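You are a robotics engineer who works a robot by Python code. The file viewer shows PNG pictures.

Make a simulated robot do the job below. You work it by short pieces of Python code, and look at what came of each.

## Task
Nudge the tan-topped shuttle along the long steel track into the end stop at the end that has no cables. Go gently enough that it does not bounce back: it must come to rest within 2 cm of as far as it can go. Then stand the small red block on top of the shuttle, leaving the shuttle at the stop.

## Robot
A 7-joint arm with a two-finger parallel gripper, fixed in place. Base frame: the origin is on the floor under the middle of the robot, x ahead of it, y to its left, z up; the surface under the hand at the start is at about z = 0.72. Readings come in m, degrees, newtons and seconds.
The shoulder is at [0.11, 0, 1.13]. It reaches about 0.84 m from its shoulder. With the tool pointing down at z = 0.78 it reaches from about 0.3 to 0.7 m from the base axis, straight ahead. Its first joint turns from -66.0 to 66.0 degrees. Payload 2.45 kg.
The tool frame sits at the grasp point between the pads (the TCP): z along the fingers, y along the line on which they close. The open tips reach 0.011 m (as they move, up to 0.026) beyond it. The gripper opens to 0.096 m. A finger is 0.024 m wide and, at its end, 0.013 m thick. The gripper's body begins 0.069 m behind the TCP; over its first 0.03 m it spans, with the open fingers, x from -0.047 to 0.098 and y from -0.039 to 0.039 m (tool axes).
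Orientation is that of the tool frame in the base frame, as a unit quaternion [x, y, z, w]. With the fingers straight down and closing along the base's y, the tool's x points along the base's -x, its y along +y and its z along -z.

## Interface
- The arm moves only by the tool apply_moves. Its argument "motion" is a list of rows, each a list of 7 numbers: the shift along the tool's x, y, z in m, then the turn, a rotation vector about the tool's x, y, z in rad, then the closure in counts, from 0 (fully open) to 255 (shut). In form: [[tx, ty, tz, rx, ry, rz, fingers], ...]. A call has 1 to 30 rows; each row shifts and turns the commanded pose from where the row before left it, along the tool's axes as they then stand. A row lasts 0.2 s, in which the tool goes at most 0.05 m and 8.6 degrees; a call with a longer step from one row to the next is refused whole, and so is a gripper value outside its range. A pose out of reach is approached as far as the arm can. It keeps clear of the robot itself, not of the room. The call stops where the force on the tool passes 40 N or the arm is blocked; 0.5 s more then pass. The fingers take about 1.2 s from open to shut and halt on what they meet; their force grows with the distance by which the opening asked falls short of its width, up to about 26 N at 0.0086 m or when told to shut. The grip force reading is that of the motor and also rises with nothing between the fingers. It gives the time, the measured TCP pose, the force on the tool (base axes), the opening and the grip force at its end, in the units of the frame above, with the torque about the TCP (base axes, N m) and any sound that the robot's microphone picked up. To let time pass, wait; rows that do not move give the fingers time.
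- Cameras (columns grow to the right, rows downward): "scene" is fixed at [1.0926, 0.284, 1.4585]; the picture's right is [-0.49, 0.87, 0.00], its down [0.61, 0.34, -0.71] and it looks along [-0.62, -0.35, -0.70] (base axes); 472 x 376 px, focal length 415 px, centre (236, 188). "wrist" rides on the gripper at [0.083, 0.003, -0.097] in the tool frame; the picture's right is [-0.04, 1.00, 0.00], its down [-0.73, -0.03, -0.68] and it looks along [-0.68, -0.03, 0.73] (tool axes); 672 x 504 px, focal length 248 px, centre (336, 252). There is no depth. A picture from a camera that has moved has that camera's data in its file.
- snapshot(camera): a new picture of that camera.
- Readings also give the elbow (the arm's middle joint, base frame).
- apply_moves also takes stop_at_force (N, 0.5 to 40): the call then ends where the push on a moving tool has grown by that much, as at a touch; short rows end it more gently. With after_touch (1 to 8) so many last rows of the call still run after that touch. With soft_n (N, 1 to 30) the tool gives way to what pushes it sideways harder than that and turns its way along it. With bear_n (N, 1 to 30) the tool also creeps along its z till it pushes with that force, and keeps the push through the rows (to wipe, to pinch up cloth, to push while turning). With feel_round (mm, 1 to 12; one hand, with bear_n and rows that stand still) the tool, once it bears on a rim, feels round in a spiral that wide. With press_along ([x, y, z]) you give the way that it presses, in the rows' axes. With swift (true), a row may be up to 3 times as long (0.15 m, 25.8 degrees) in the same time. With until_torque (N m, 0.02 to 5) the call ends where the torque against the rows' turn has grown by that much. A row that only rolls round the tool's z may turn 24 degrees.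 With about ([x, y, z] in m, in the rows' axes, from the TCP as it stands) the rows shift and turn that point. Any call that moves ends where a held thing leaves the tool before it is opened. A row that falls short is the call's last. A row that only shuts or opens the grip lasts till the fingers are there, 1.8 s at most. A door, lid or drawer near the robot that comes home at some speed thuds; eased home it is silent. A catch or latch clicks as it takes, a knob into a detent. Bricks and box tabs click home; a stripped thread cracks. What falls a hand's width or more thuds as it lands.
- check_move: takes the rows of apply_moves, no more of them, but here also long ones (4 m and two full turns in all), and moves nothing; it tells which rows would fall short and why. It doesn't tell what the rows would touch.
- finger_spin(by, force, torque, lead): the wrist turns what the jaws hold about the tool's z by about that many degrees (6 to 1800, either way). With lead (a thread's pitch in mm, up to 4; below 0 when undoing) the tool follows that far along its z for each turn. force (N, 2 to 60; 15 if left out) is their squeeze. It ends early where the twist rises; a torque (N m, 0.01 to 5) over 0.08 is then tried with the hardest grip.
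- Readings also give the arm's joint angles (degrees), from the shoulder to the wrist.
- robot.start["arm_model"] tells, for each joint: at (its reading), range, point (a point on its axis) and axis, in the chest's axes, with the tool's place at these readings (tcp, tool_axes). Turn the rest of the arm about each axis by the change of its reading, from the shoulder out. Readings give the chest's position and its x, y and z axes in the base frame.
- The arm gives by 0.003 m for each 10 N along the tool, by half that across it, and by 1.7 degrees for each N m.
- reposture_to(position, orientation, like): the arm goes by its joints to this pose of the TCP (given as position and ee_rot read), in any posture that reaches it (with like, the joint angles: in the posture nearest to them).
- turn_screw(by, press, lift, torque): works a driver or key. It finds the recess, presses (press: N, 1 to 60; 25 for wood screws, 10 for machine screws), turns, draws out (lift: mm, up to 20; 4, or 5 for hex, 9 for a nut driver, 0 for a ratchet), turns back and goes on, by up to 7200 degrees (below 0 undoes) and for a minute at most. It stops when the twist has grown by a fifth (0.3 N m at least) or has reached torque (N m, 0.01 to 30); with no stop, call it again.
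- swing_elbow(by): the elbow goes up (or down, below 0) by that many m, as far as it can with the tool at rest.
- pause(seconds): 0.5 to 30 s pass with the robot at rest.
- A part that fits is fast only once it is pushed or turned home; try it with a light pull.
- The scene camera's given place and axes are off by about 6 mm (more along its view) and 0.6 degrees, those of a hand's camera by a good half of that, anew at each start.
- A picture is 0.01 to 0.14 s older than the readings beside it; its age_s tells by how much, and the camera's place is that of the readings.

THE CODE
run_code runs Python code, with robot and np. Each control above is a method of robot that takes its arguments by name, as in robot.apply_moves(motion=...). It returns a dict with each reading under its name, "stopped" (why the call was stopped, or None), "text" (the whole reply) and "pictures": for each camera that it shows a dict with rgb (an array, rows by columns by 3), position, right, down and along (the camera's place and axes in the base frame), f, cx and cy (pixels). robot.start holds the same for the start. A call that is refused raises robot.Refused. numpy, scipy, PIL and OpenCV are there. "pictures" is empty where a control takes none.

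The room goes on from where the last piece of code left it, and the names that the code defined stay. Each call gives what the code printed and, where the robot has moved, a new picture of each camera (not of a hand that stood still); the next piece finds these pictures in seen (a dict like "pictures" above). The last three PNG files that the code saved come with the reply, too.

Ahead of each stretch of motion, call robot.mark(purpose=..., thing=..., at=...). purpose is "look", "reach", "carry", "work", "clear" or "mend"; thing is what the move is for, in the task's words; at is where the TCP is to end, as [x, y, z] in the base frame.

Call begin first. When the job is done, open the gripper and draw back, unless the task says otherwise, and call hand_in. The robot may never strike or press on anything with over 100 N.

Request:
begin()

```text
The code runs in /workdir/runs/start0.
t: 0.0
position: [0.4485, 0.2167, 1.0017]
ee_rot: [0.0, 1.0, 0.0, 0.0]
wrist_force: [0.1, 0.2, 0.3]
moment: [0.04, -0.03, -0.01]
finger_gap: 0.096
gripper_force: 0.0
joint angles: [-33.2, 26.8, -0.7, 107.4, 0.4, 45.9, 32.2]
elbow: [0.2519, 0.0926, 1.4053]
chest position: [0.11, 0.0005, 1.1312]
chest axes: [[1.0, 0.0004, 0.0], [-0.0004, 1.0, 0.0], [0.0, 0.0, 1.0]]
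at 0 s; pictures: scene, wrist
```

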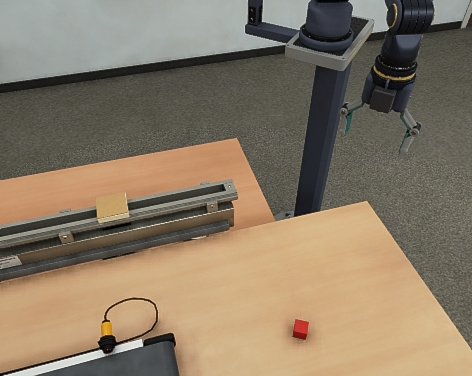

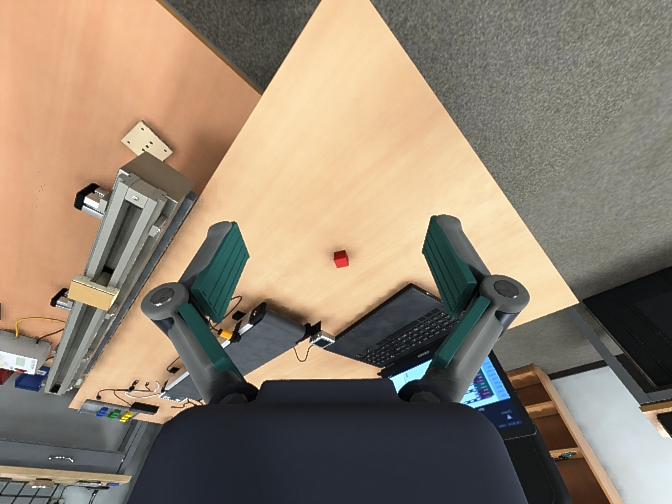

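```python
from PIL import Image
import json
st=robot.start
for k,v in st.items():
    if k not in('pictures',): print(k, v)
P0=st['pictures']
for n,p in P0.items():
    print(n,{k:v for k,v in p.items() if k!='rgb'})
def save(p,name,box=None,s=3):
    im=Image.fromarray(np.asarray(p['rgb']).astype(np.uint8))
    if box: im=im.crop(box)
    im=im.resize((int(im.width*s),int(im.height*s)),Image.BICUBIC)
    im.save(name)
save(P0['scene'],'a.png',None,3)
save(P0['wrist'],'b.png',(0,100,260,440),4)
save(P0['scene'],'c.png',(60,160,260,280),7)
```

```text
stopped None
text t: 0.0
position: [0.4485, 0.2167, 1.0017]
ee_rot: [0.0, 1.0, 0.0, 0.0]
wrist_force: [0.1, 0.2, 0.3]
moment: [0.04, -0.03, -0.01]
finger_gap: 0.096
gripper_force: 0.0
joint angles: [-33.2, 26.8, -0.7, 107.4, 0.4, 45.9, 32.2]
elbow: [0.2519, 0.0926, 1.4053]
chest position: [0.11, 0.0005, 1.1312]
chest axes: [[1.0, 0.0004, 0.0], [-0.0004, 1.0, 0.0], [0.0, 0.0, 1.0]]
t 0.0
position [0.4485, 0.2167, 1.0017]
ee_rot [0.0, 1.0, 0.0, 0.0]
wrist_force [0.1, 0.2, 0.3]
moment [0.04, -0.03, -0.01]
finger_gap 0.096
gripper_force 0.0
joint angles [-33.2, 26.8, -0.7, 107.4, 0.4, 45.9, 32.2]
elbow [0.2519, 0.0926, 1.4053]
chest position [0.11, 0.0005, 1.1312]
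chest axes [[1.0, 0.0004, 0.0], [-0.0004, 1.0, 0.0], [0.0, 0.0, 1.0]]
arm_model {'at': [-33.15, 26.77, -0.68, 107.35, 0.43, 45.88, 32.23], 'range': [[-64.0, 64.0], [-84.0, 118.0], [-147.0, 147.0], [2.0, 147.0], [-164.0, 164.0], [-115.0, 115.0], [-172.0, 172.0]], 'point': [[0.0, 0.0, -0.116], [0.0, 0.0, 0.0], [0.0365, 0.0238, 0.0864], [0.1425, 0.0927, 0.2753], [0.2166, 0.1397, 0.229], [0.3395, 0.2172, 0.0881], [0.3395, 0.2172, 0.0231]], 'axis': [[0.0, 0.0, -1.0], [-0.5469, 0.8372, 0.0], [0.3771, 0.2464, 0.8928], [-0.538, 0.8429, -0.0053], [0.6071, 0.3831, -0.6962], [-0.5336, 0.8457, 0.0], [-0.0001, 0.0, -1.0]], 'slides': [False, False, False, False, False, False, False], 'tcp': [0.3394, 0.2172, -0.1285], 'tool_axes': [[-1.0, -0.0004, 0.0001], [-0.0004, 1.0, 0.0], [-0.0001, 0.0, -1.0]]}
scene {'position': array([1.0926, 0.284 , 1.4585]), 'right': array([-0.4869,  0.8735,  0.    ]), 'down': array([ 0.6135,  0.342 , -0.7118]), 'along': array([-0.6218, -0.3466, -0.7024]), 'f': 414.8, 'cx': 236.0, 'cy': 188.0, 'age_s': 0.056}
wrist {'position': array([0.3675, 0.2196, 1.0974]), 'right': array([3.920e-02, 9.992e-01, 3.000e-04]), 'down': array([ 0.7334, -0.029 ,  0.6792]), 'along': array([ 0.6787, -0.0265, -0.7339]), 'f': 247.6, 'cx': 336.0, 'cy': 252.0, 'age_s': 0.051}
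at 0 s; pictures: a.png, b.png, c.png
```

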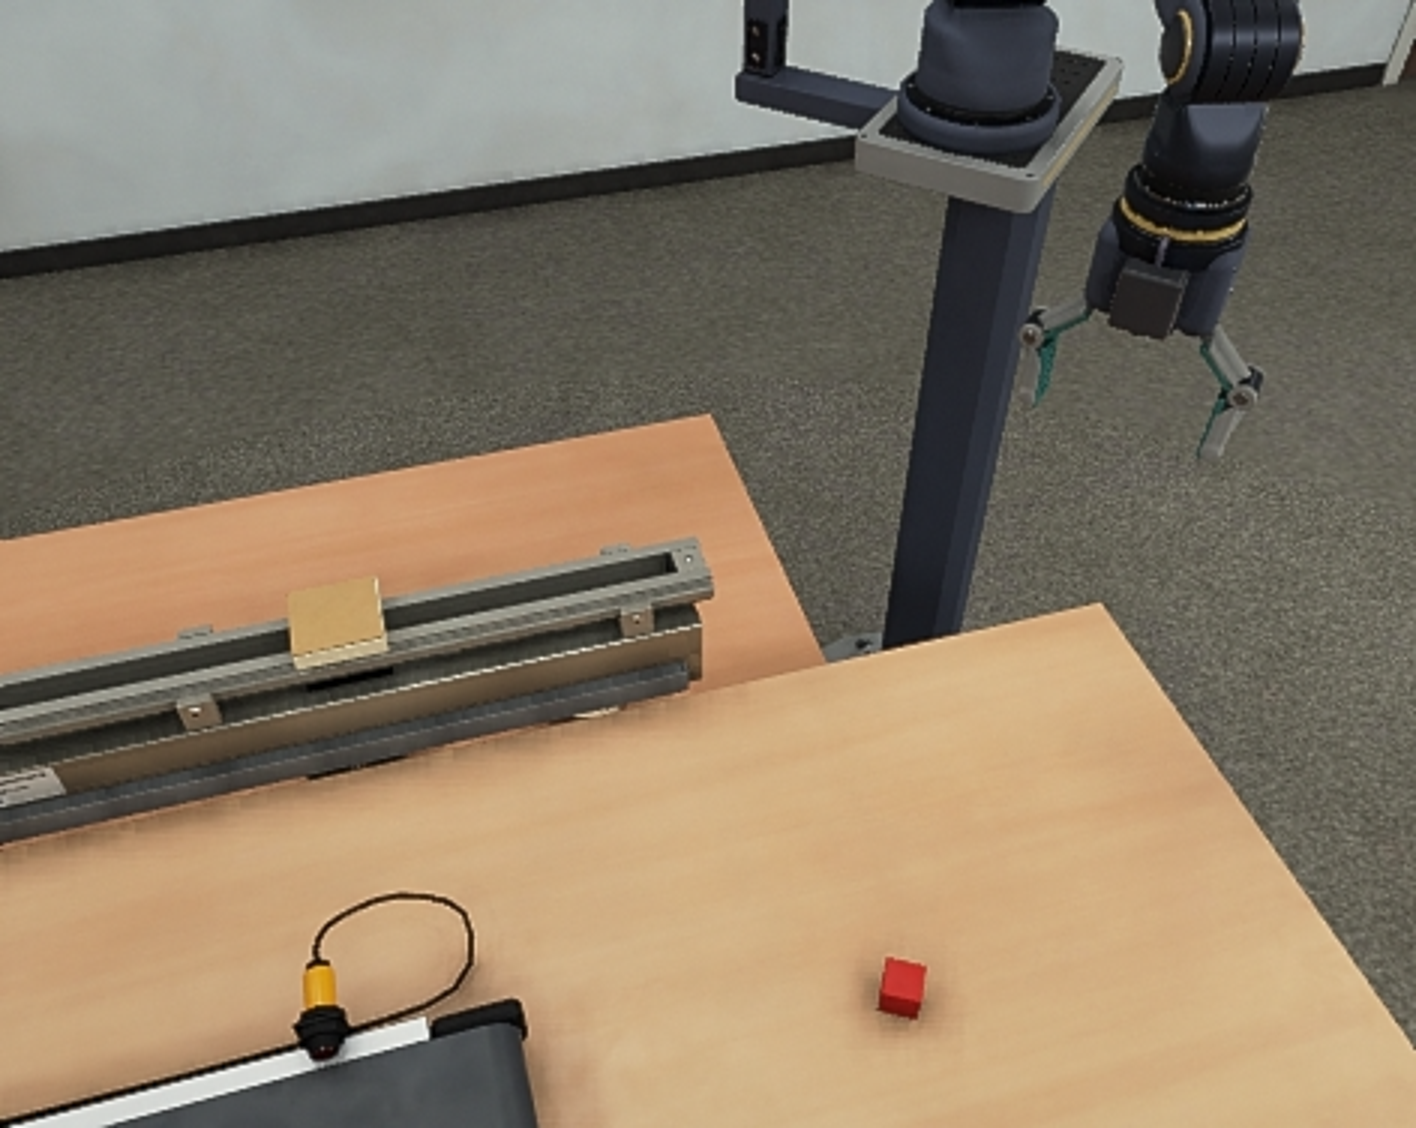

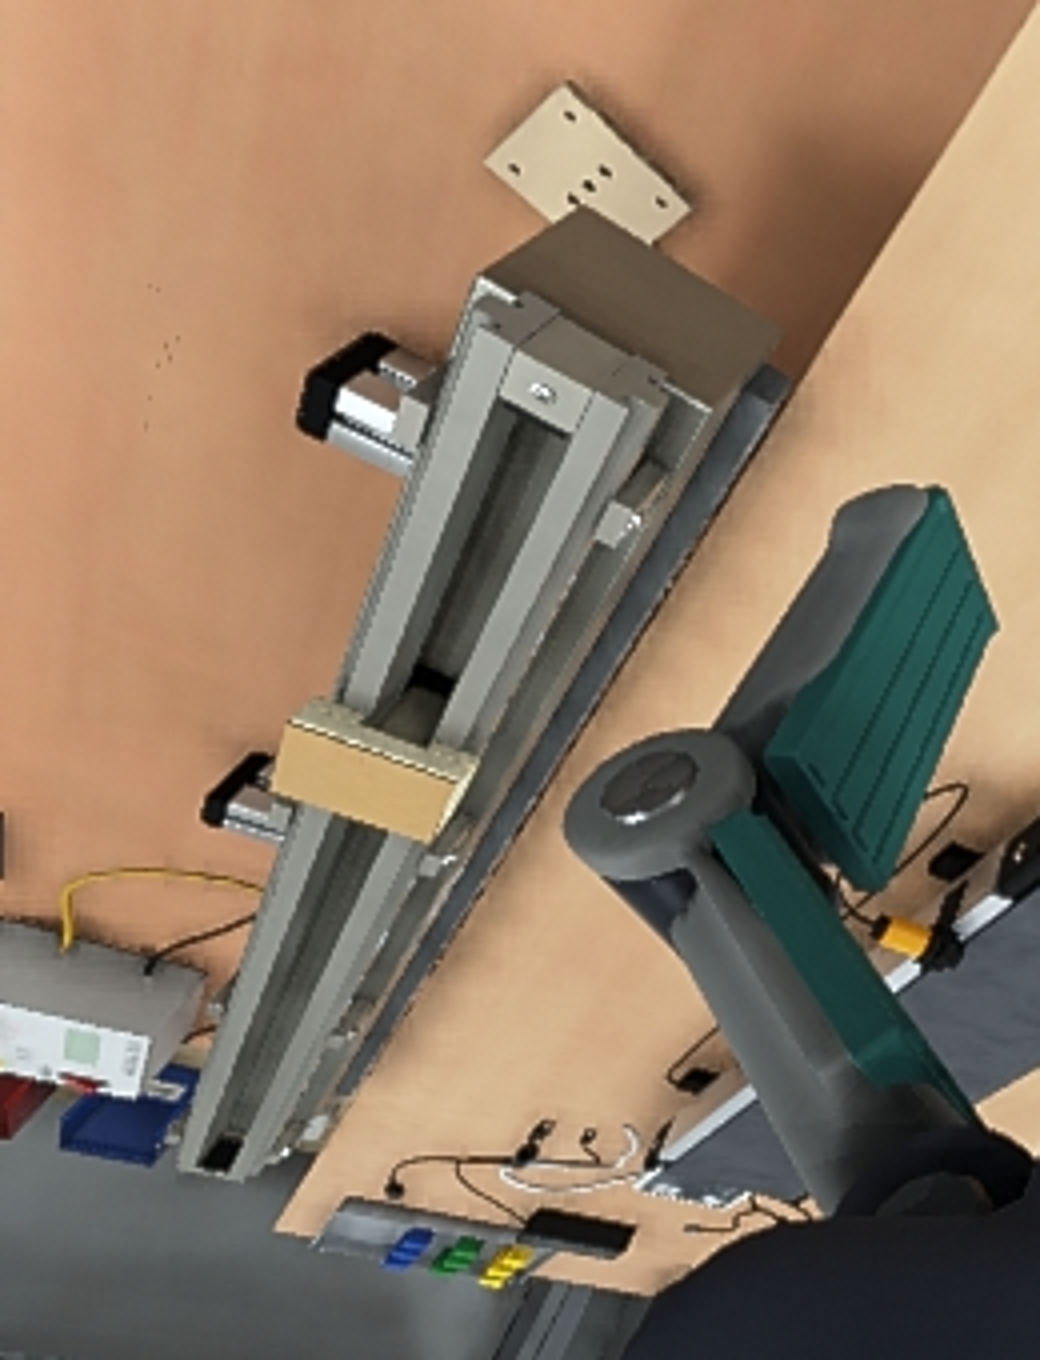

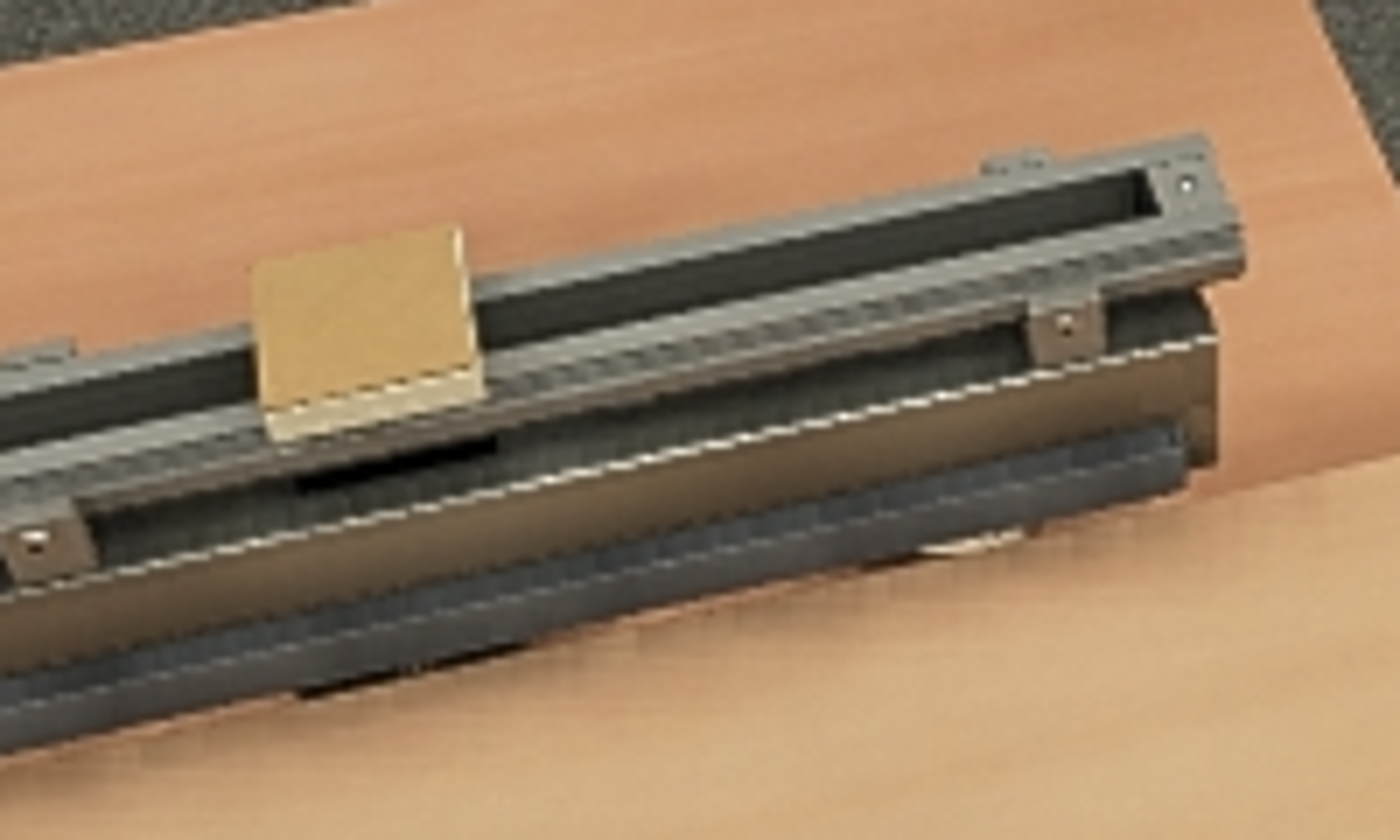

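```python
def ray(p,u,v):
    d=np.array(p['along'])+np.array(p['right'])*(u-p['cx'])/p['f']+np.array(p['down'])*(v-p['cy'])/p['f']
    return np.array(p['position']),d/np.linalg.norm(d)
def tri(obs):
    A=np.zeros((3,3));b=np.zeros(3)
    rs=[ray(*o) for o in obs]
    for o,d in rs:
        M=np.eye(3)-np.outer(d,d);A+=M;b+=M@o
    x=np.linalg.solve(A,b)
    return x,[float(np.linalg.norm(np.cross(x-o,d))) for o,d in rs]
def onz(p,u,v,z):
    o,d=ray(p,u,v);return o+d*(z-o[2])/d[2]
def proj(p,x):
    d=np.array(x)-np.array(p['position']);z=d@np.array(p['along'])
    return np.array([p['cx']+p['f']*(d@np.array(p['right']))/z,p['cy']+p['f']*(d@np.array(p['down']))/z])
np.set_printoptions(precision=4,suppress=True)
S,W=P0['scene'],P0['wrist']
pairs={'sh1':((125.7,192.6),(72,280.5)),'sh2':((127.9,211.7),(114.5,296.25)),'sh3':((97.9,218.6),(108.5,310)),'sh4':((95.7,197.9),(68,297.5)),
'screw':((229.6,186.4),(135.25,197.75)),'slotA':((223.5,184.2),(125,200.3)),'slotB':((225.8,190.5),(142.5,208.3)),'block':((301,329),(341,258.5)),
'bolt1':((212.2,206.4),(158,230.5)),'bolt2':((65.2,237.3),(112,315.5)),'tabcorner':((367.3,201),(352,-20))}
for k,(a,b) in pairs.items():
    print(k,*tri([(S,*a),(W,*b)]))
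save(S,'a.png',(280,308,322,350),20)
save(W,'b.png',(320,238,362,280),20)
save(W,'c.png',(0,300,200,440),7)
```

```text
sh1 [ 0.6619 -0.2264  0.8293] [0.0008371967695905589, 0.0008371967695907293]
sh2 [ 0.7046 -0.1838  0.831 ] [0.0005668554865928078, 0.0005668554865927883]
sh3 [ 0.7477 -0.2253  0.8293] [0.0007698646146190073, 0.0007698646146191827]
sh4 [ 0.7061 -0.2696  0.8299] [0.00023641502899364824, 0.00023641502899354532]
screw [ 0.5242 -0.0487  0.813 ] [0.0006613834542015884, 0.0006613834542015252]
slotA [ 0.5264 -0.063   0.8147] [0.0008682386101022178, 0.0008682386101021826]
slotB [ 0.5402 -0.0488  0.8134] [0.0012086593523097273, 0.0012086593523097469]
block [0.7188 0.2143 0.7376] [0.0016972908122831218, 0.0016972908122830576]
bolt1 [ 0.586  -0.057   0.8022] [0.00018728662215550037, 0.0001872866221555011]
bolt2 [ 0.8025 -0.2704  0.8041] [0.0007165526543258203, 0.00071655265432576]
tabcorner [0.338  0.2307 0.7369] [0.00594997595978837, 0.005949975959788316]
at 0 s; pictures: a.png, b.png, c.png
```

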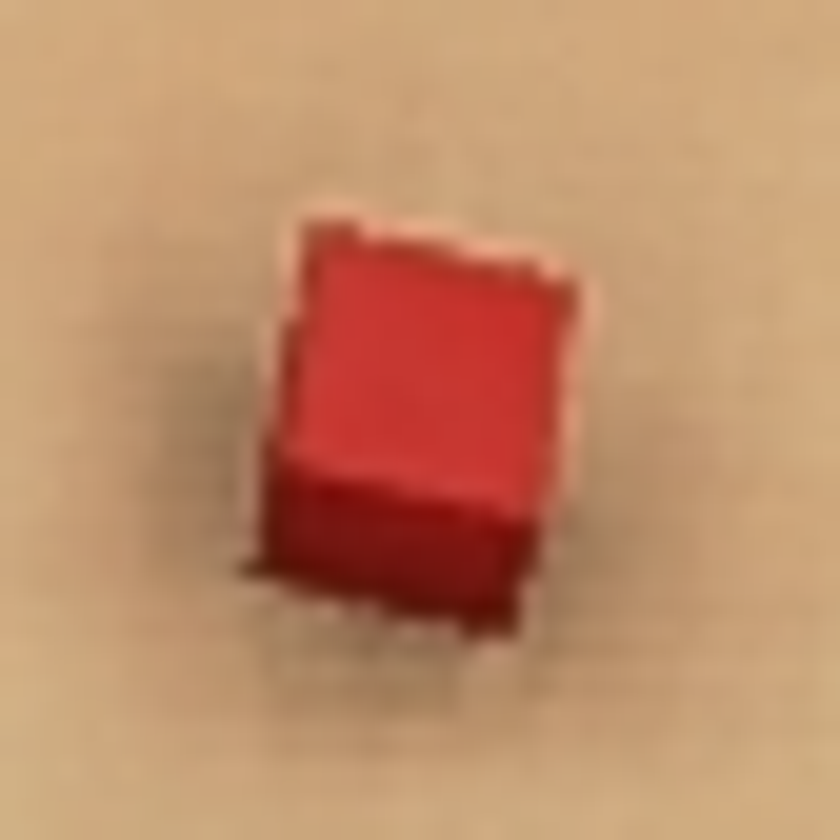

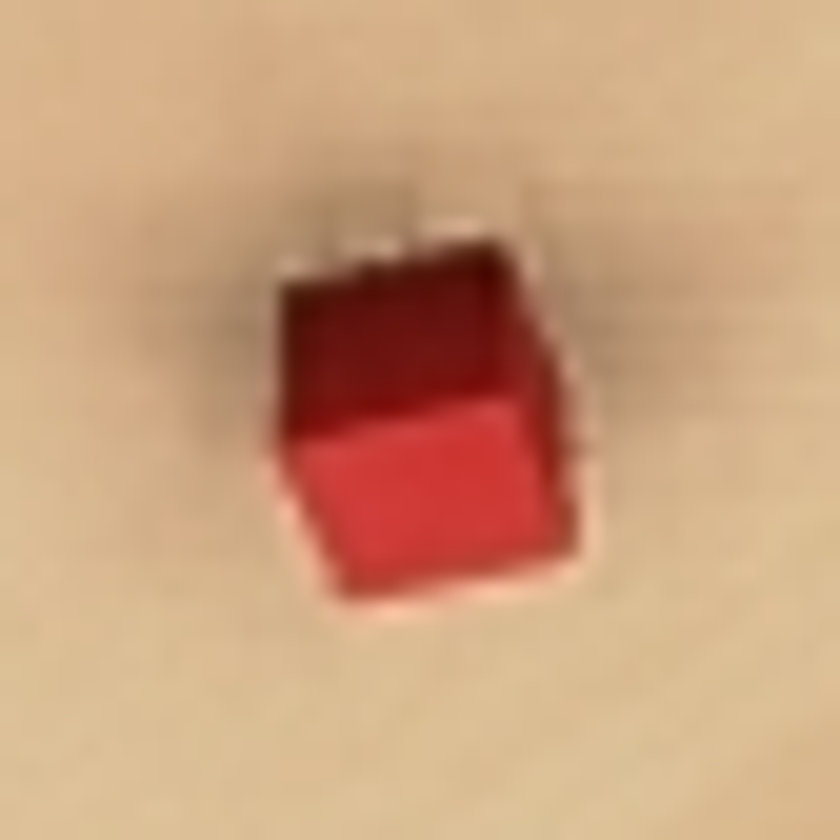

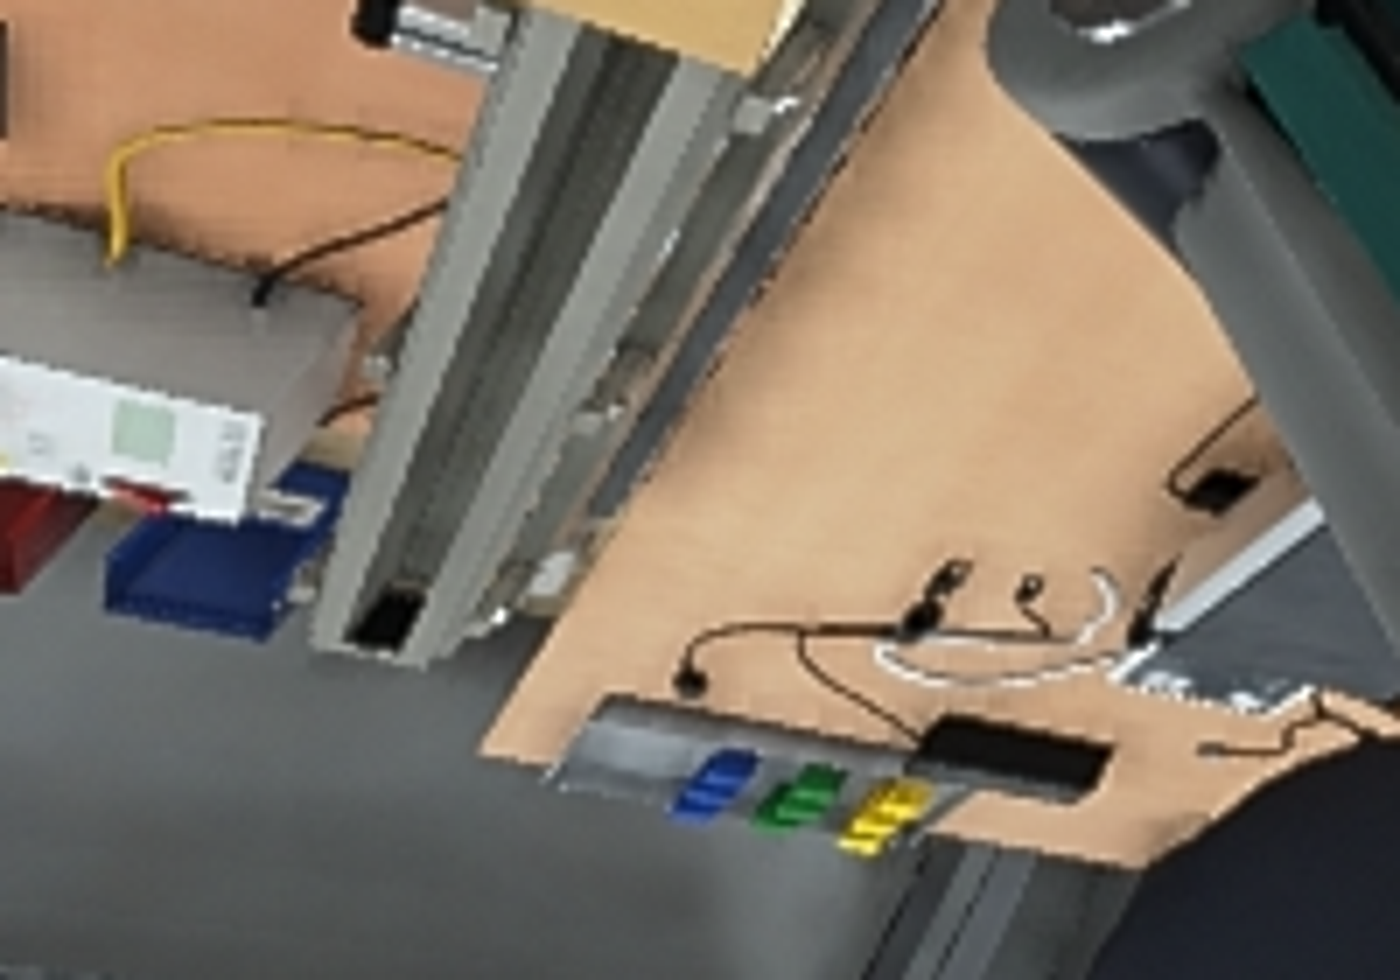

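```python
from scipy.spatial.transform import Rotation as R, Slerp
def c(box,s,pt): return (box[0]+pt[0]/s, box[1]+pt[1]/s)
sb=[(305,218),(580,278),(540,515),(272,462)]; wb=[(280,445),(520,395),(582,550),(340,605)]
B=[]
for a,b in zip(sb,wb):
    x,e=tri([(S,*c((280,308),20,a)),(W,*c((320,238),20,b))]);B.append(x);print(x,e)
B=np.array(B);print('block top',B.mean(0),[np.linalg.norm(B[i]-B[(i+1)%4]) for i in range(4)])
for i in range(4):
    d=B[(i+1)%4]-B[i];print(np.degrees(np.arctan2(d[1],d[0])))
for z in (0.715,0.72,0.725):
    print(z,[onz(S,*c((280,308),20,a),z) for a in [(245,572),(515,638)]],[onz(W,*c((320,238),20,a),z) for a in [(280,285),(505,235)]])
# track edges
for pt in [(125,200.3),(142.5,208.3),(45,392),(60.5,395),(121,182),(156.5,201)]:
    print(pt,onz(W,*pt,0.814))
def ori(yaw,tilt,roll=0):
    # fingers down, leaning outward along azimuth yaw by tilt
    return R.from_euler('z',yaw,degrees=True)*R.from_euler('y',-tilt,degrees=True)*R.from_quat([0,1,0,0])*R.from_euler('z',roll,degrees=True)
cur_p=np.array(st['position']);cur_R=R.from_quat(st['ee_rot'])
def row(p0,R0,p1,R1,g):
    return list(R0.inv().apply(np.array(p1)-p0))+list((R0.inv()*R1).as_rotvec())+[g]
for tilt in (15,20,25,30):
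    for p in ([0.74,-0.26,0.85],[0.74,-0.26,0.89]):
        print(tilt,p,robot.check_move(motion=[row(cur_p,cur_R,p,ori(-44.4,tilt),255)])['text'])
for tilt in (10,15,20,25):
    p=[0.712,0.216,0.755]
    print(tilt,p,robot.check_move(motion=[row(cur_p,cur_R,p,ori(15,tilt),255)])['text'])
```

```text
[0.7118 0.1995 0.7493] [0.002666145759511389, 0.0026661457595113735]
[0.7052 0.2236 0.7499] [0.002341757022245507, 0.002341757022245455]
[0.7279 0.2294 0.7492] [0.0026350580532420137, 0.002635058053242054]
[0.7351 0.2055 0.7491] [0.0017961582131044331, 0.001796158213104408]
block top [0.72   0.2145 0.7494] [np.float64(0.0249974498921003), np.float64(0.023401655898715894), np.float64(0.024915347927401108), np.float64(0.023987959048238208)]
105.3178888358533
14.135730587757351
-73.31164768834336
-165.63650946352553
0.715 [array([0.7291, 0.202 , 0.715 ]), array([0.7228, 0.2265, 0.715 ])] [array([0.7217, 0.2016, 0.715 ]), array([0.7155, 0.2253, 0.715 ])]
0.72 [array([0.7316, 0.2025, 0.72  ]), array([0.7253, 0.2269, 0.72  ])] [array([0.7171, 0.2018, 0.72  ]), array([0.711 , 0.2253, 0.72  ])]
0.725 [array([0.734 , 0.2031, 0.725 ]), array([0.7278, 0.2273, 0.725 ])] [array([0.7124, 0.202 , 0.725 ]), array([0.7064, 0.2252, 0.725 ])]
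(125, 200.3) [ 0.5267 -0.0625  0.814 ]
(142.5, 208.3) [ 0.5396 -0.0466  0.814 ]
(45, 392) [ 1.215  -0.7654  0.814 ]
(60.5, 395) [ 1.2448 -0.7376  0.814 ]
(121, 182) [ 0.5013 -0.0515  0.814 ]
(156.5, 201) [ 0.5294 -0.0219  0.814 ]
15 [0.74, -0.26, 0.85] would fall short: row 1 (row 1: the arm is stretched; short by 0.016 m and 1.0 degrees; no clear posture reaches the last pose from here; it does with the tool turned by [0.0, -29.0, 5.0] degrees about the base axes)
15 [0.74, -0.26, 0.89] would fall short: row 1 (row 1: the arm is stretched; short by 0.012 m and 1.0 degrees; no clear posture reaches the last pose from here; it does with the tool turned by [0.0, -29.0, 5.0] degrees about the base axes)
20 [0.74, -0.26, 0.85] every row is in reach
20 [0.74, -0.26, 0.89] every row is in reach
25 [0.74, -0.26, 0.85] every row is in reach
25 [0.74, -0.26, 0.89] every row is in reach
30 [0.74, -0.26, 0.85] every row is in reach
30 [0.74, -0.26, 0.89] every row is in reach
10 [0.712, 0.216, 0.755] every row is in reach
15 [0.712, 0.216, 0.755] every row is in reach
20 [0.712, 0.216, 0.755] every row is in reach
25 [0.712, 0.216, 0.755] every row is in reach
at 0 s; pictures: scene, wrist
```

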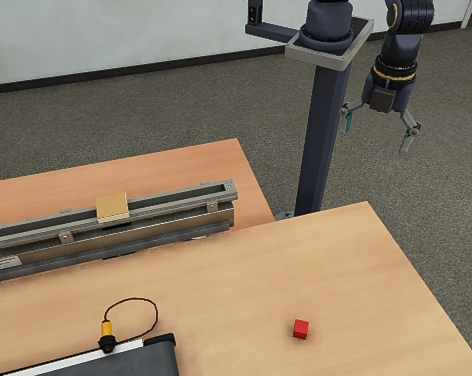

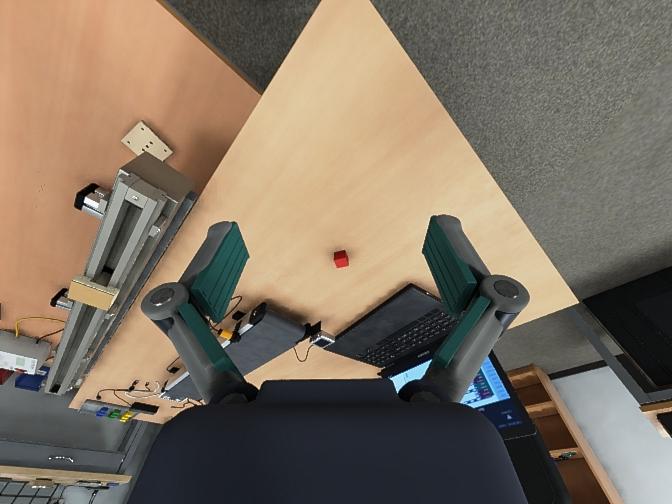

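```python
O=np.array([0.533,-0.0546,0]);E=np.array([np.cos(np.radians(-45)),np.sin(np.radians(-45)),0]);N=np.array([-E[1],E[0],0])
def T(s,n,z): return O+s*E+n*N+np.array([0,0,z])
def snz(p): p=np.array(p);return np.array([(p-O)@E,(p-O)@N,p[2]])
cmd={'p':cur_p.copy(),'R':cur_R}
def rows_for(poses,gs):
    out=[];p,Rr=cmd['p'],cmd['R']
    for (p1,R1),g in zip(poses,gs):
        out.append([float(v) for v in row(p,Rr,p1,R1,g)]);p,Rr=np.array(p1),R1
    return out
def prof(n,a=0.25):
    t=np.linspace(0,1,2001);v=np.minimum(1,np.minimum(t,1-t)/a);s=np.cumsum(v);s=(s-s[0])/(s[-1]-s[0])
    return np.interp(np.arange(1,n+1)/n,t,s)
def bez(pts,n,a=0.25):
    pts=np.array(pts,float);t=np.linspace(0,1,400)
    from math import comb
    m=len(pts)-1
    C=sum(comb(m,i)*((1-t)**(m-i)*t**i)[:,None]*pts[i] for i in range(m+1))
    L=np.r_[0,np.cumsum(np.linalg.norm(np.diff(C,axis=0),axis=1))];u=prof(n,a)
    return np.stack([np.interp(u*L[-1],L,C[:,k]) for k in range(3)],1),u
def plan(pts,R1,n,r0=0,r1=1,a=0.25):
    ps,u=bez([cmd['p']]+list(pts),n,a)
    sl=Slerp([0,1],R.concatenate([cmd['R'],R1]))
    return [(p,sl(float(np.clip((x-r0)/(r1-r0),0,1)))) for p,x in zip(ps,u)]
def run(poses,gs,**kw):
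    if np.isscalar(gs): gs=[gs]*len(poses)
    rows=rows_for(poses,gs)
    r=robot.apply_moves(motion=rows,**kw)
    if r['stopped']:
        cmd['p']=np.array(r['position']);cmd['R']=R.from_quat(r['ee_rot'])
    else:
        cmd['p'],cmd['R']=np.array(poses[-1][0]),poses[-1][1]
    print(r['text']);print('snz',snz(r['position']),'err',np.array(r['position'])-cmd['p'],np.degrees((cmd['R'].inv()*R.from_quat(r['ee_rot'])).as_rotvec()))
    return r
Rp=ori(-45,22)
pre=T(0.275,0,0.89)
poses=plan([[0.60,-0.03,1.0],pre+np.array([-0.04,0.04,0.06]),pre],Rp,17,0,0.9)
gs=np.clip(np.linspace(0,1.6,17),0,1)*255
rows=rows_for(poses,gs)
print(np.max(np.linalg.norm(np.array(rows)[:,:3],axis=1)),np.degrees(np.max(np.linalg.norm(np.array(rows)[:,3:6],axis=1))))
ck=robot.check_move(motion=rows)['text'];print(ck)
if 'every row' in ck:
    robot.mark(purpose='reach',thing='tan-topped shuttle',at=[float(v) for v in T(0.29,0,0.85)])
    r=run(poses,[int(g) for g in gs]);P1=r['pictures']
    save(P1['wrist'],'a.png',None,2);save(P1['scene'],'b.png',(40,120,260,280),6)
```

```text
0.04421034040127017 4.343159030165851
every row is in reach
t: 3.9
position: [0.7282, -0.2485, 0.8889]
ee_rot: [0.375, 0.907, -0.073, 0.177]
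wrist_force: [-0.1, 0.5, 0.2]
moment: [0.0, 0.0, -0.01]
finger_gap: 0.0
gripper_force: 21.1
joint angles: [13.0, 72.8, -15.7, 45.5, 6.3, 43.0, 25.9]
elbow: [0.4148, -0.0789, 1.2011]
joints allow a turn about the tool's z of: [160.0, -220.0]
chest position: [0.11, 0.0005, 1.1312]
chest axes: [[1.0, 0.0, 0.0], [0.0, 1.0, 0.0], [0.0, 0.0, 1.0]]
snz [0.2751 0.0009 0.8889] err [ 0.0007  0.0006 -0.0011] [-0.0468 -0.0771 -0.0655]
Traceback (most recent call last):
  File "code4", line 45, in <module>
    save(P1['wrist'],'a.png',None,2);save(P1['scene'],'b.png',(40,120,260,280),6)
         ~~^^^^^^^^^
KeyError: 'wrist'
at 4 s; pictures: scene, wrist
```

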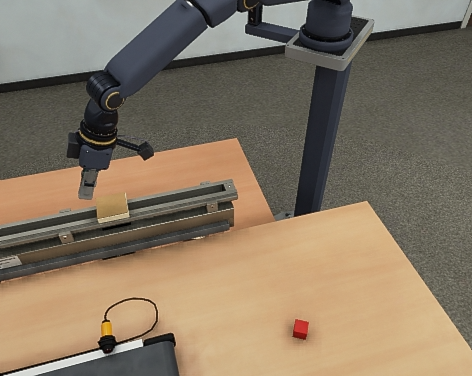

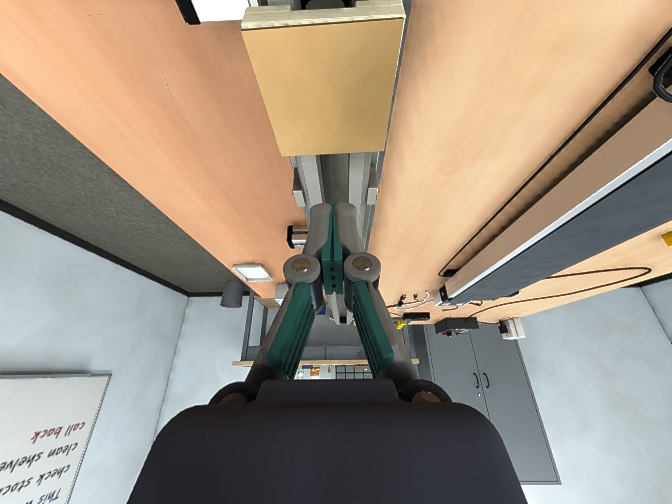

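```python
P1=dict(seen);r1=r
print({k:v for k,v in P1['wrist'].items() if k!='rgb'})
save(P1['wrist'],'a.png',(220,0,440,240),5);save(P1['scene'],'b.png',(55,150,155,240),12)
```

```text
{'position': array([ 0.6518, -0.1661,  0.9472]), 'right': array([0.7321, 0.6811, 0.0145]), 'down': array([ 0.2811, -0.3214,  0.9042]), 'along': array([ 0.6205, -0.6579, -0.4268]), 'f': 247.6, 'cx': 336.0, 'cy': 252.0, 'age_s': 0.024}
at 4 s; pictures: a.png, b.png
```

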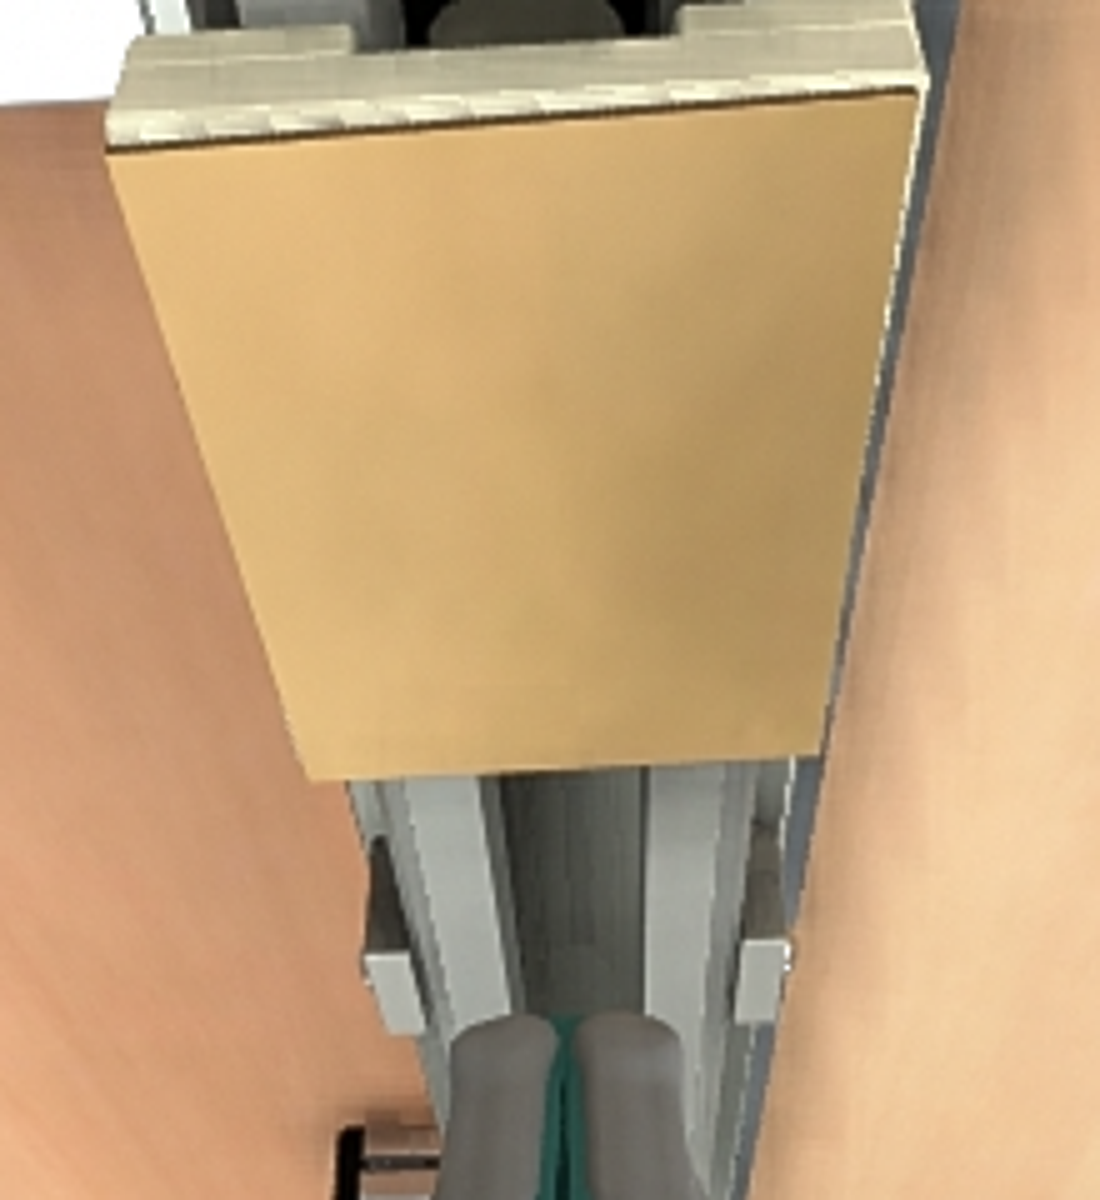

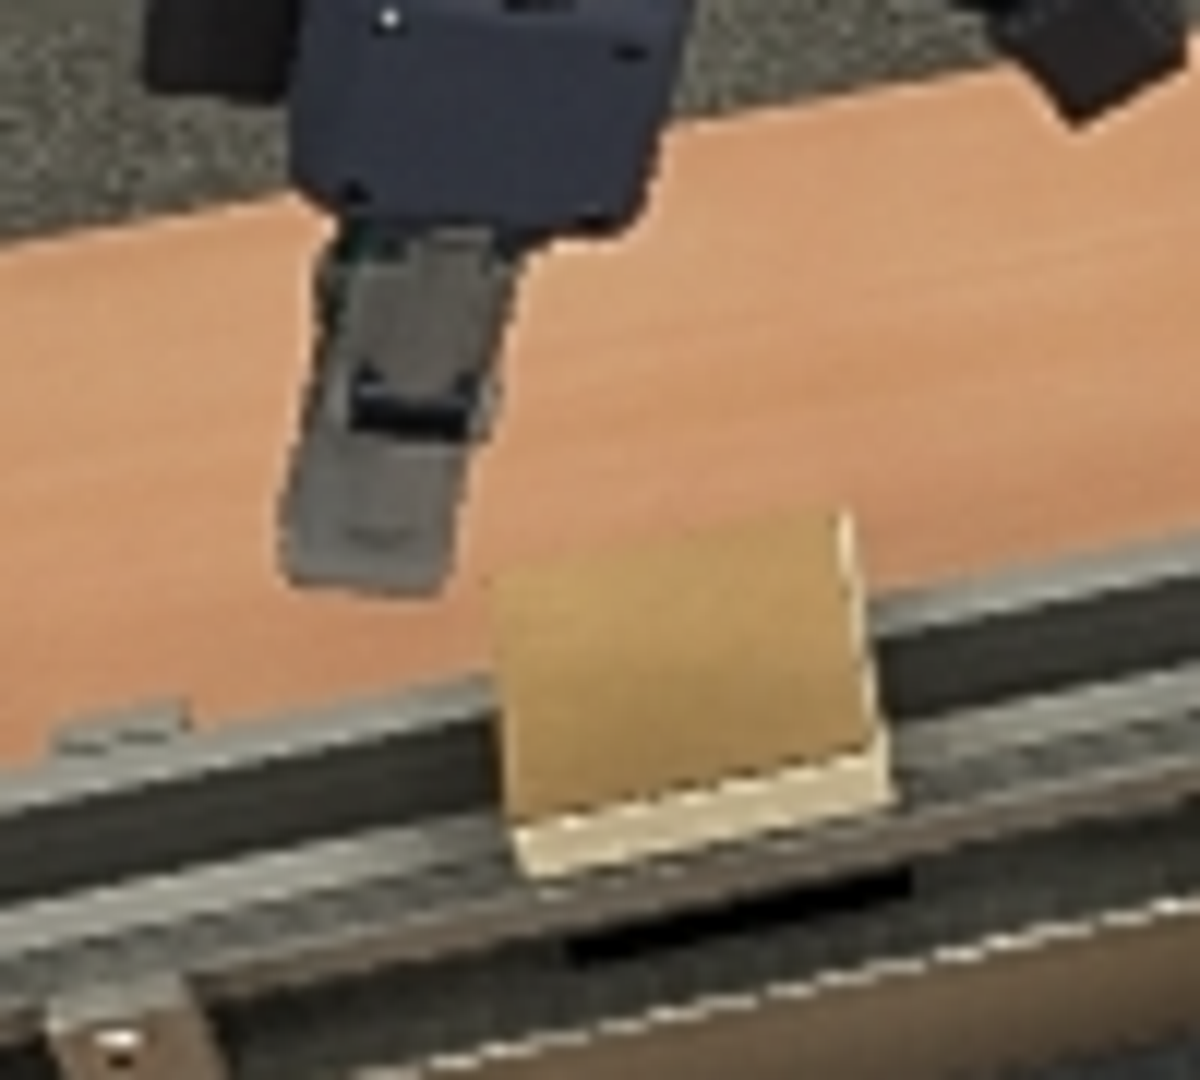

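```python
W1=P1['wrist'];S1=P1['scene']
w1={'sh1':(108,155),'sh2':(916,93),'sh3':(819,754),'sh4':(308,781)}
s1={'sh1':(840,510),'sh2':(868,750),'sh3':(510,830),'sh4':(492,570)}
for k in w1:
    a=c((220,0),5,w1[k]);b=c((55,150),12,s1[k])
    for nm,obs in (('all',[(W1,*a),(S1,*b),(W,*pairs[k][1])]),('w-w',[(W1,*a),(W,*pairs[k][1])]),('w1-s',[(W1,*a),(S1,*b)])):
        x,e=tri(obs);print(k,nm,snz(x),np.round(e,4))
Rm=R.from_quat(r1['ee_rot']);pm=np.array(r1['position'])
# fingertip from wrist picture: intersect with tool x=+0.012 plane
o,d=ray(W1,*c((220,0),5,(566,1015)));ot=Rm.inv().apply(o-pm);dt=Rm.inv().apply(d)
for xx in (0.010,0.012): print('tip tool',ot+dt*(xx-ot[0])/dt[0])
for pt in [(285,580),(440,597)]:
    o,d=ray(S1,*c((55,150),12,pt));ot=Rm.inv().apply(o-pm);dt=Rm.inv().apply(d)
    for yy in (0.005,0.012): print('tip scene',yy,ot+dt*(yy-ot[1])/dt[1])
# plate bottom edges on near face, track top
for pt in [(130,38),(350,25),(680,5),(353,53),(678,33)]:
    o,d=ray(W1,*c((220,0),5,pt));t=(0.2125-(o-O)@E)/(d@E);print(pt,snz(o+t*d))
for pt in [(402,780),(478,778),(646,768),(722,764),(450,1020),(512,1010),(646,1005),(708,1005)]:
    print(pt,snz(onz(W1,*c((220,0),5,pt),0.814)))
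```

```text
sh1 all [ 0.2129 -0.031   0.8289] [0.0014 0.001  0.0008]
sh1 w-w [ 0.2106 -0.0306  0.831 ] [0.0001 0.0001]
sh1 w1-s [ 0.2134 -0.0325  0.8263] [0.0008 0.0008]
sh2 all [0.2125 0.0303 0.8298] [0.0023 0.0018 0.0007]
sh2 w-w [0.2093 0.0302 0.832 ] [0.0005 0.0005]
sh2 w1-s [0.2125 0.0301 0.8287] [0.002 0.002]
sh3 all [0.2733 0.0315 0.8286] [0.0004 0.0007 0.0003]
sh3 w-w [0.2729 0.0317 0.8286] [0.0001 0.0001]
sh3 w1-s [0.2733 0.0315 0.8289] [0.0005 0.0005]
sh4 all [ 0.2734 -0.0299  0.8302] [0.0007 0.0006 0.0006]
sh4 w-w [ 0.2717 -0.0294  0.831 ] [0.0004 0.0004]
sh4 w1-s [ 0.2736 -0.0306  0.8297] [0.0005 0.0005]
tip tool [ 0.01   -0.0001  0.0218]
tip tool [0.012  0.     0.0185]
tip scene 0.005 [-0.0154  0.005   0.0253]
tip scene 0.012 [-0.0164  0.012   0.0186]
tip scene 0.005 [0.0091 0.005  0.0265]
tip scene 0.012 [0.0078 0.012  0.0199]
(130, 38) [ 0.2125 -0.033   0.8074]
(350, 25) [ 0.2125 -0.0141  0.8072]
(680, 5) [0.2125 0.0139 0.8069]
(353, 53) [ 0.2125 -0.0136  0.8121]
(678, 33) [0.2125 0.0135 0.8118]
(402, 780) [ 0.2882 -0.022   0.814 ]
(478, 778) [ 0.2884 -0.0115  0.814 ]
(646, 768) [0.2878 0.0116 0.814 ]
(722, 764) [0.2876 0.022  0.814 ]
(450, 1020) [ 0.3433 -0.0226  0.814 ]
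(512, 1010) [ 0.341  -0.0113  0.814 ]
(646, 1005) [0.3408 0.0123 0.814 ]
(708, 1005) [0.3414 0.0232 0.814 ]
at 4 s; pictures: none, as the robot has not moved
```

```python
robot.mark(purpose='reach',thing='tan-topped shuttle',at=[float(v) for v in T(0.287,0,0.8485)])
poses=plan([T(0.286,0,0.868),T(0.287,0,0.8485)],Rp,5,a=0.4)
r=run(poses,255)
if not r['stopped'] and np.linalg.norm(r['wrist_force'])<3:
    steps=[0.002,0.003,0.003,0.003,0.004]+[0.01]*14+[0.005,0.004,0.003,0.002,0.001]
    ss=0.287-np.cumsum(steps);print(ss[-1])
    robot.mark(purpose='work',thing='tan-topped shuttle',at=[float(v) for v in T(ss[-1],0,0.8485)])
    r=run([(T(s,0,0.8485),Rp) for s in ss],255,stop_at_force=8)
```

```text
t: 5.2
position: [0.7386, -0.2571, 0.8488]
ee_rot: [0.375, 0.907, -0.073, 0.177]
wrist_force: [0.2, 0.3, -0.1]
moment: [-0.03, -0.04, -0.03]
finger_gap: 0.0
gripper_force: 20.9
joint angles: [15.0, 82.0, -15.6, 33.9, 6.4, 45.3, 26.7]
elbow: [0.4208, -0.0906, 1.1505]
joints allow a turn about the tool's z of: [160.0, -210.0]
chest position: [0.11, 0.0005, 1.1312]
chest axes: [[1.0, 0.0, 0.0], [0.0, 1.0, 0.0], [0.0, 0.0, 1.0]]
snz [0.2886 0.0022 0.8488] err [0.0027 0.0004 0.0003] [-0.0468 -0.0771 -0.0655]
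0.11699999999999997
t: 13.2
position: [0.6167, -0.1365, 0.8487]
ee_rot: [0.375, 0.907, -0.073, 0.177]
wrist_force: [-0.6, 0.3, 0.7]
moment: [-0.02, 0.01, -0.01]
finger_gap: 0.0
gripper_force: 21.3
joint angles: [-3.3, 56.9, -18.8, 94.3, 7.6, 13.1, 33.0]
elbow: [0.3912, 0.0094, 1.2837]
joints allow a turn about the tool's z of: [190.0, -270.0]
chest position: [0.11, 0.0005, 1.1312]
chest axes: [[1.0, 0.0, 0.0], [0.0, 1.0, 0.0], [0.0, 0.0, 1.0]]
snz [0.1171 0.0013 0.8487] err [0.001  0.0008 0.0002] [-0.0468 -0.0771 -0.0655]
at 13 s; pictures: scene, wrist
```

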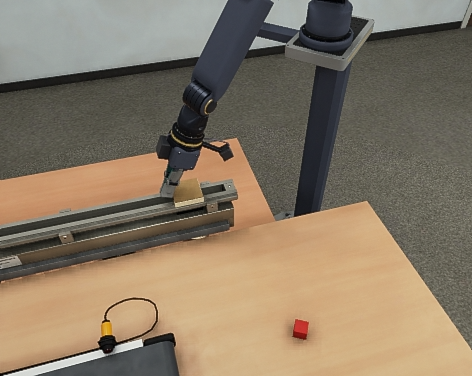

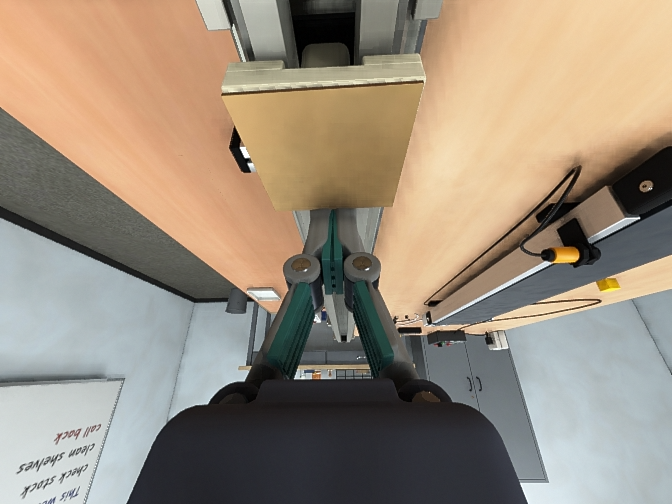

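```python
P2=dict(seen);W2=P2['wrist'];S2=P2['scene']
save(W2,'a.png',(200,0,450,240),5);save(S2,'b.png',(150,155,250,235),12)
for pt in [(222,95.5),(423,83),(393,206.5),(274,210.5)]:
    print(snz(onz(W2,*pt,0.830)))
```

```text
[ 0.0534 -0.0313  0.83  ]
[0.0525 0.0289 0.83  ]
[0.1136 0.0305 0.83  ]
[ 0.1135 -0.0313  0.83  ]
at 13 s; pictures: a.png, b.png
```

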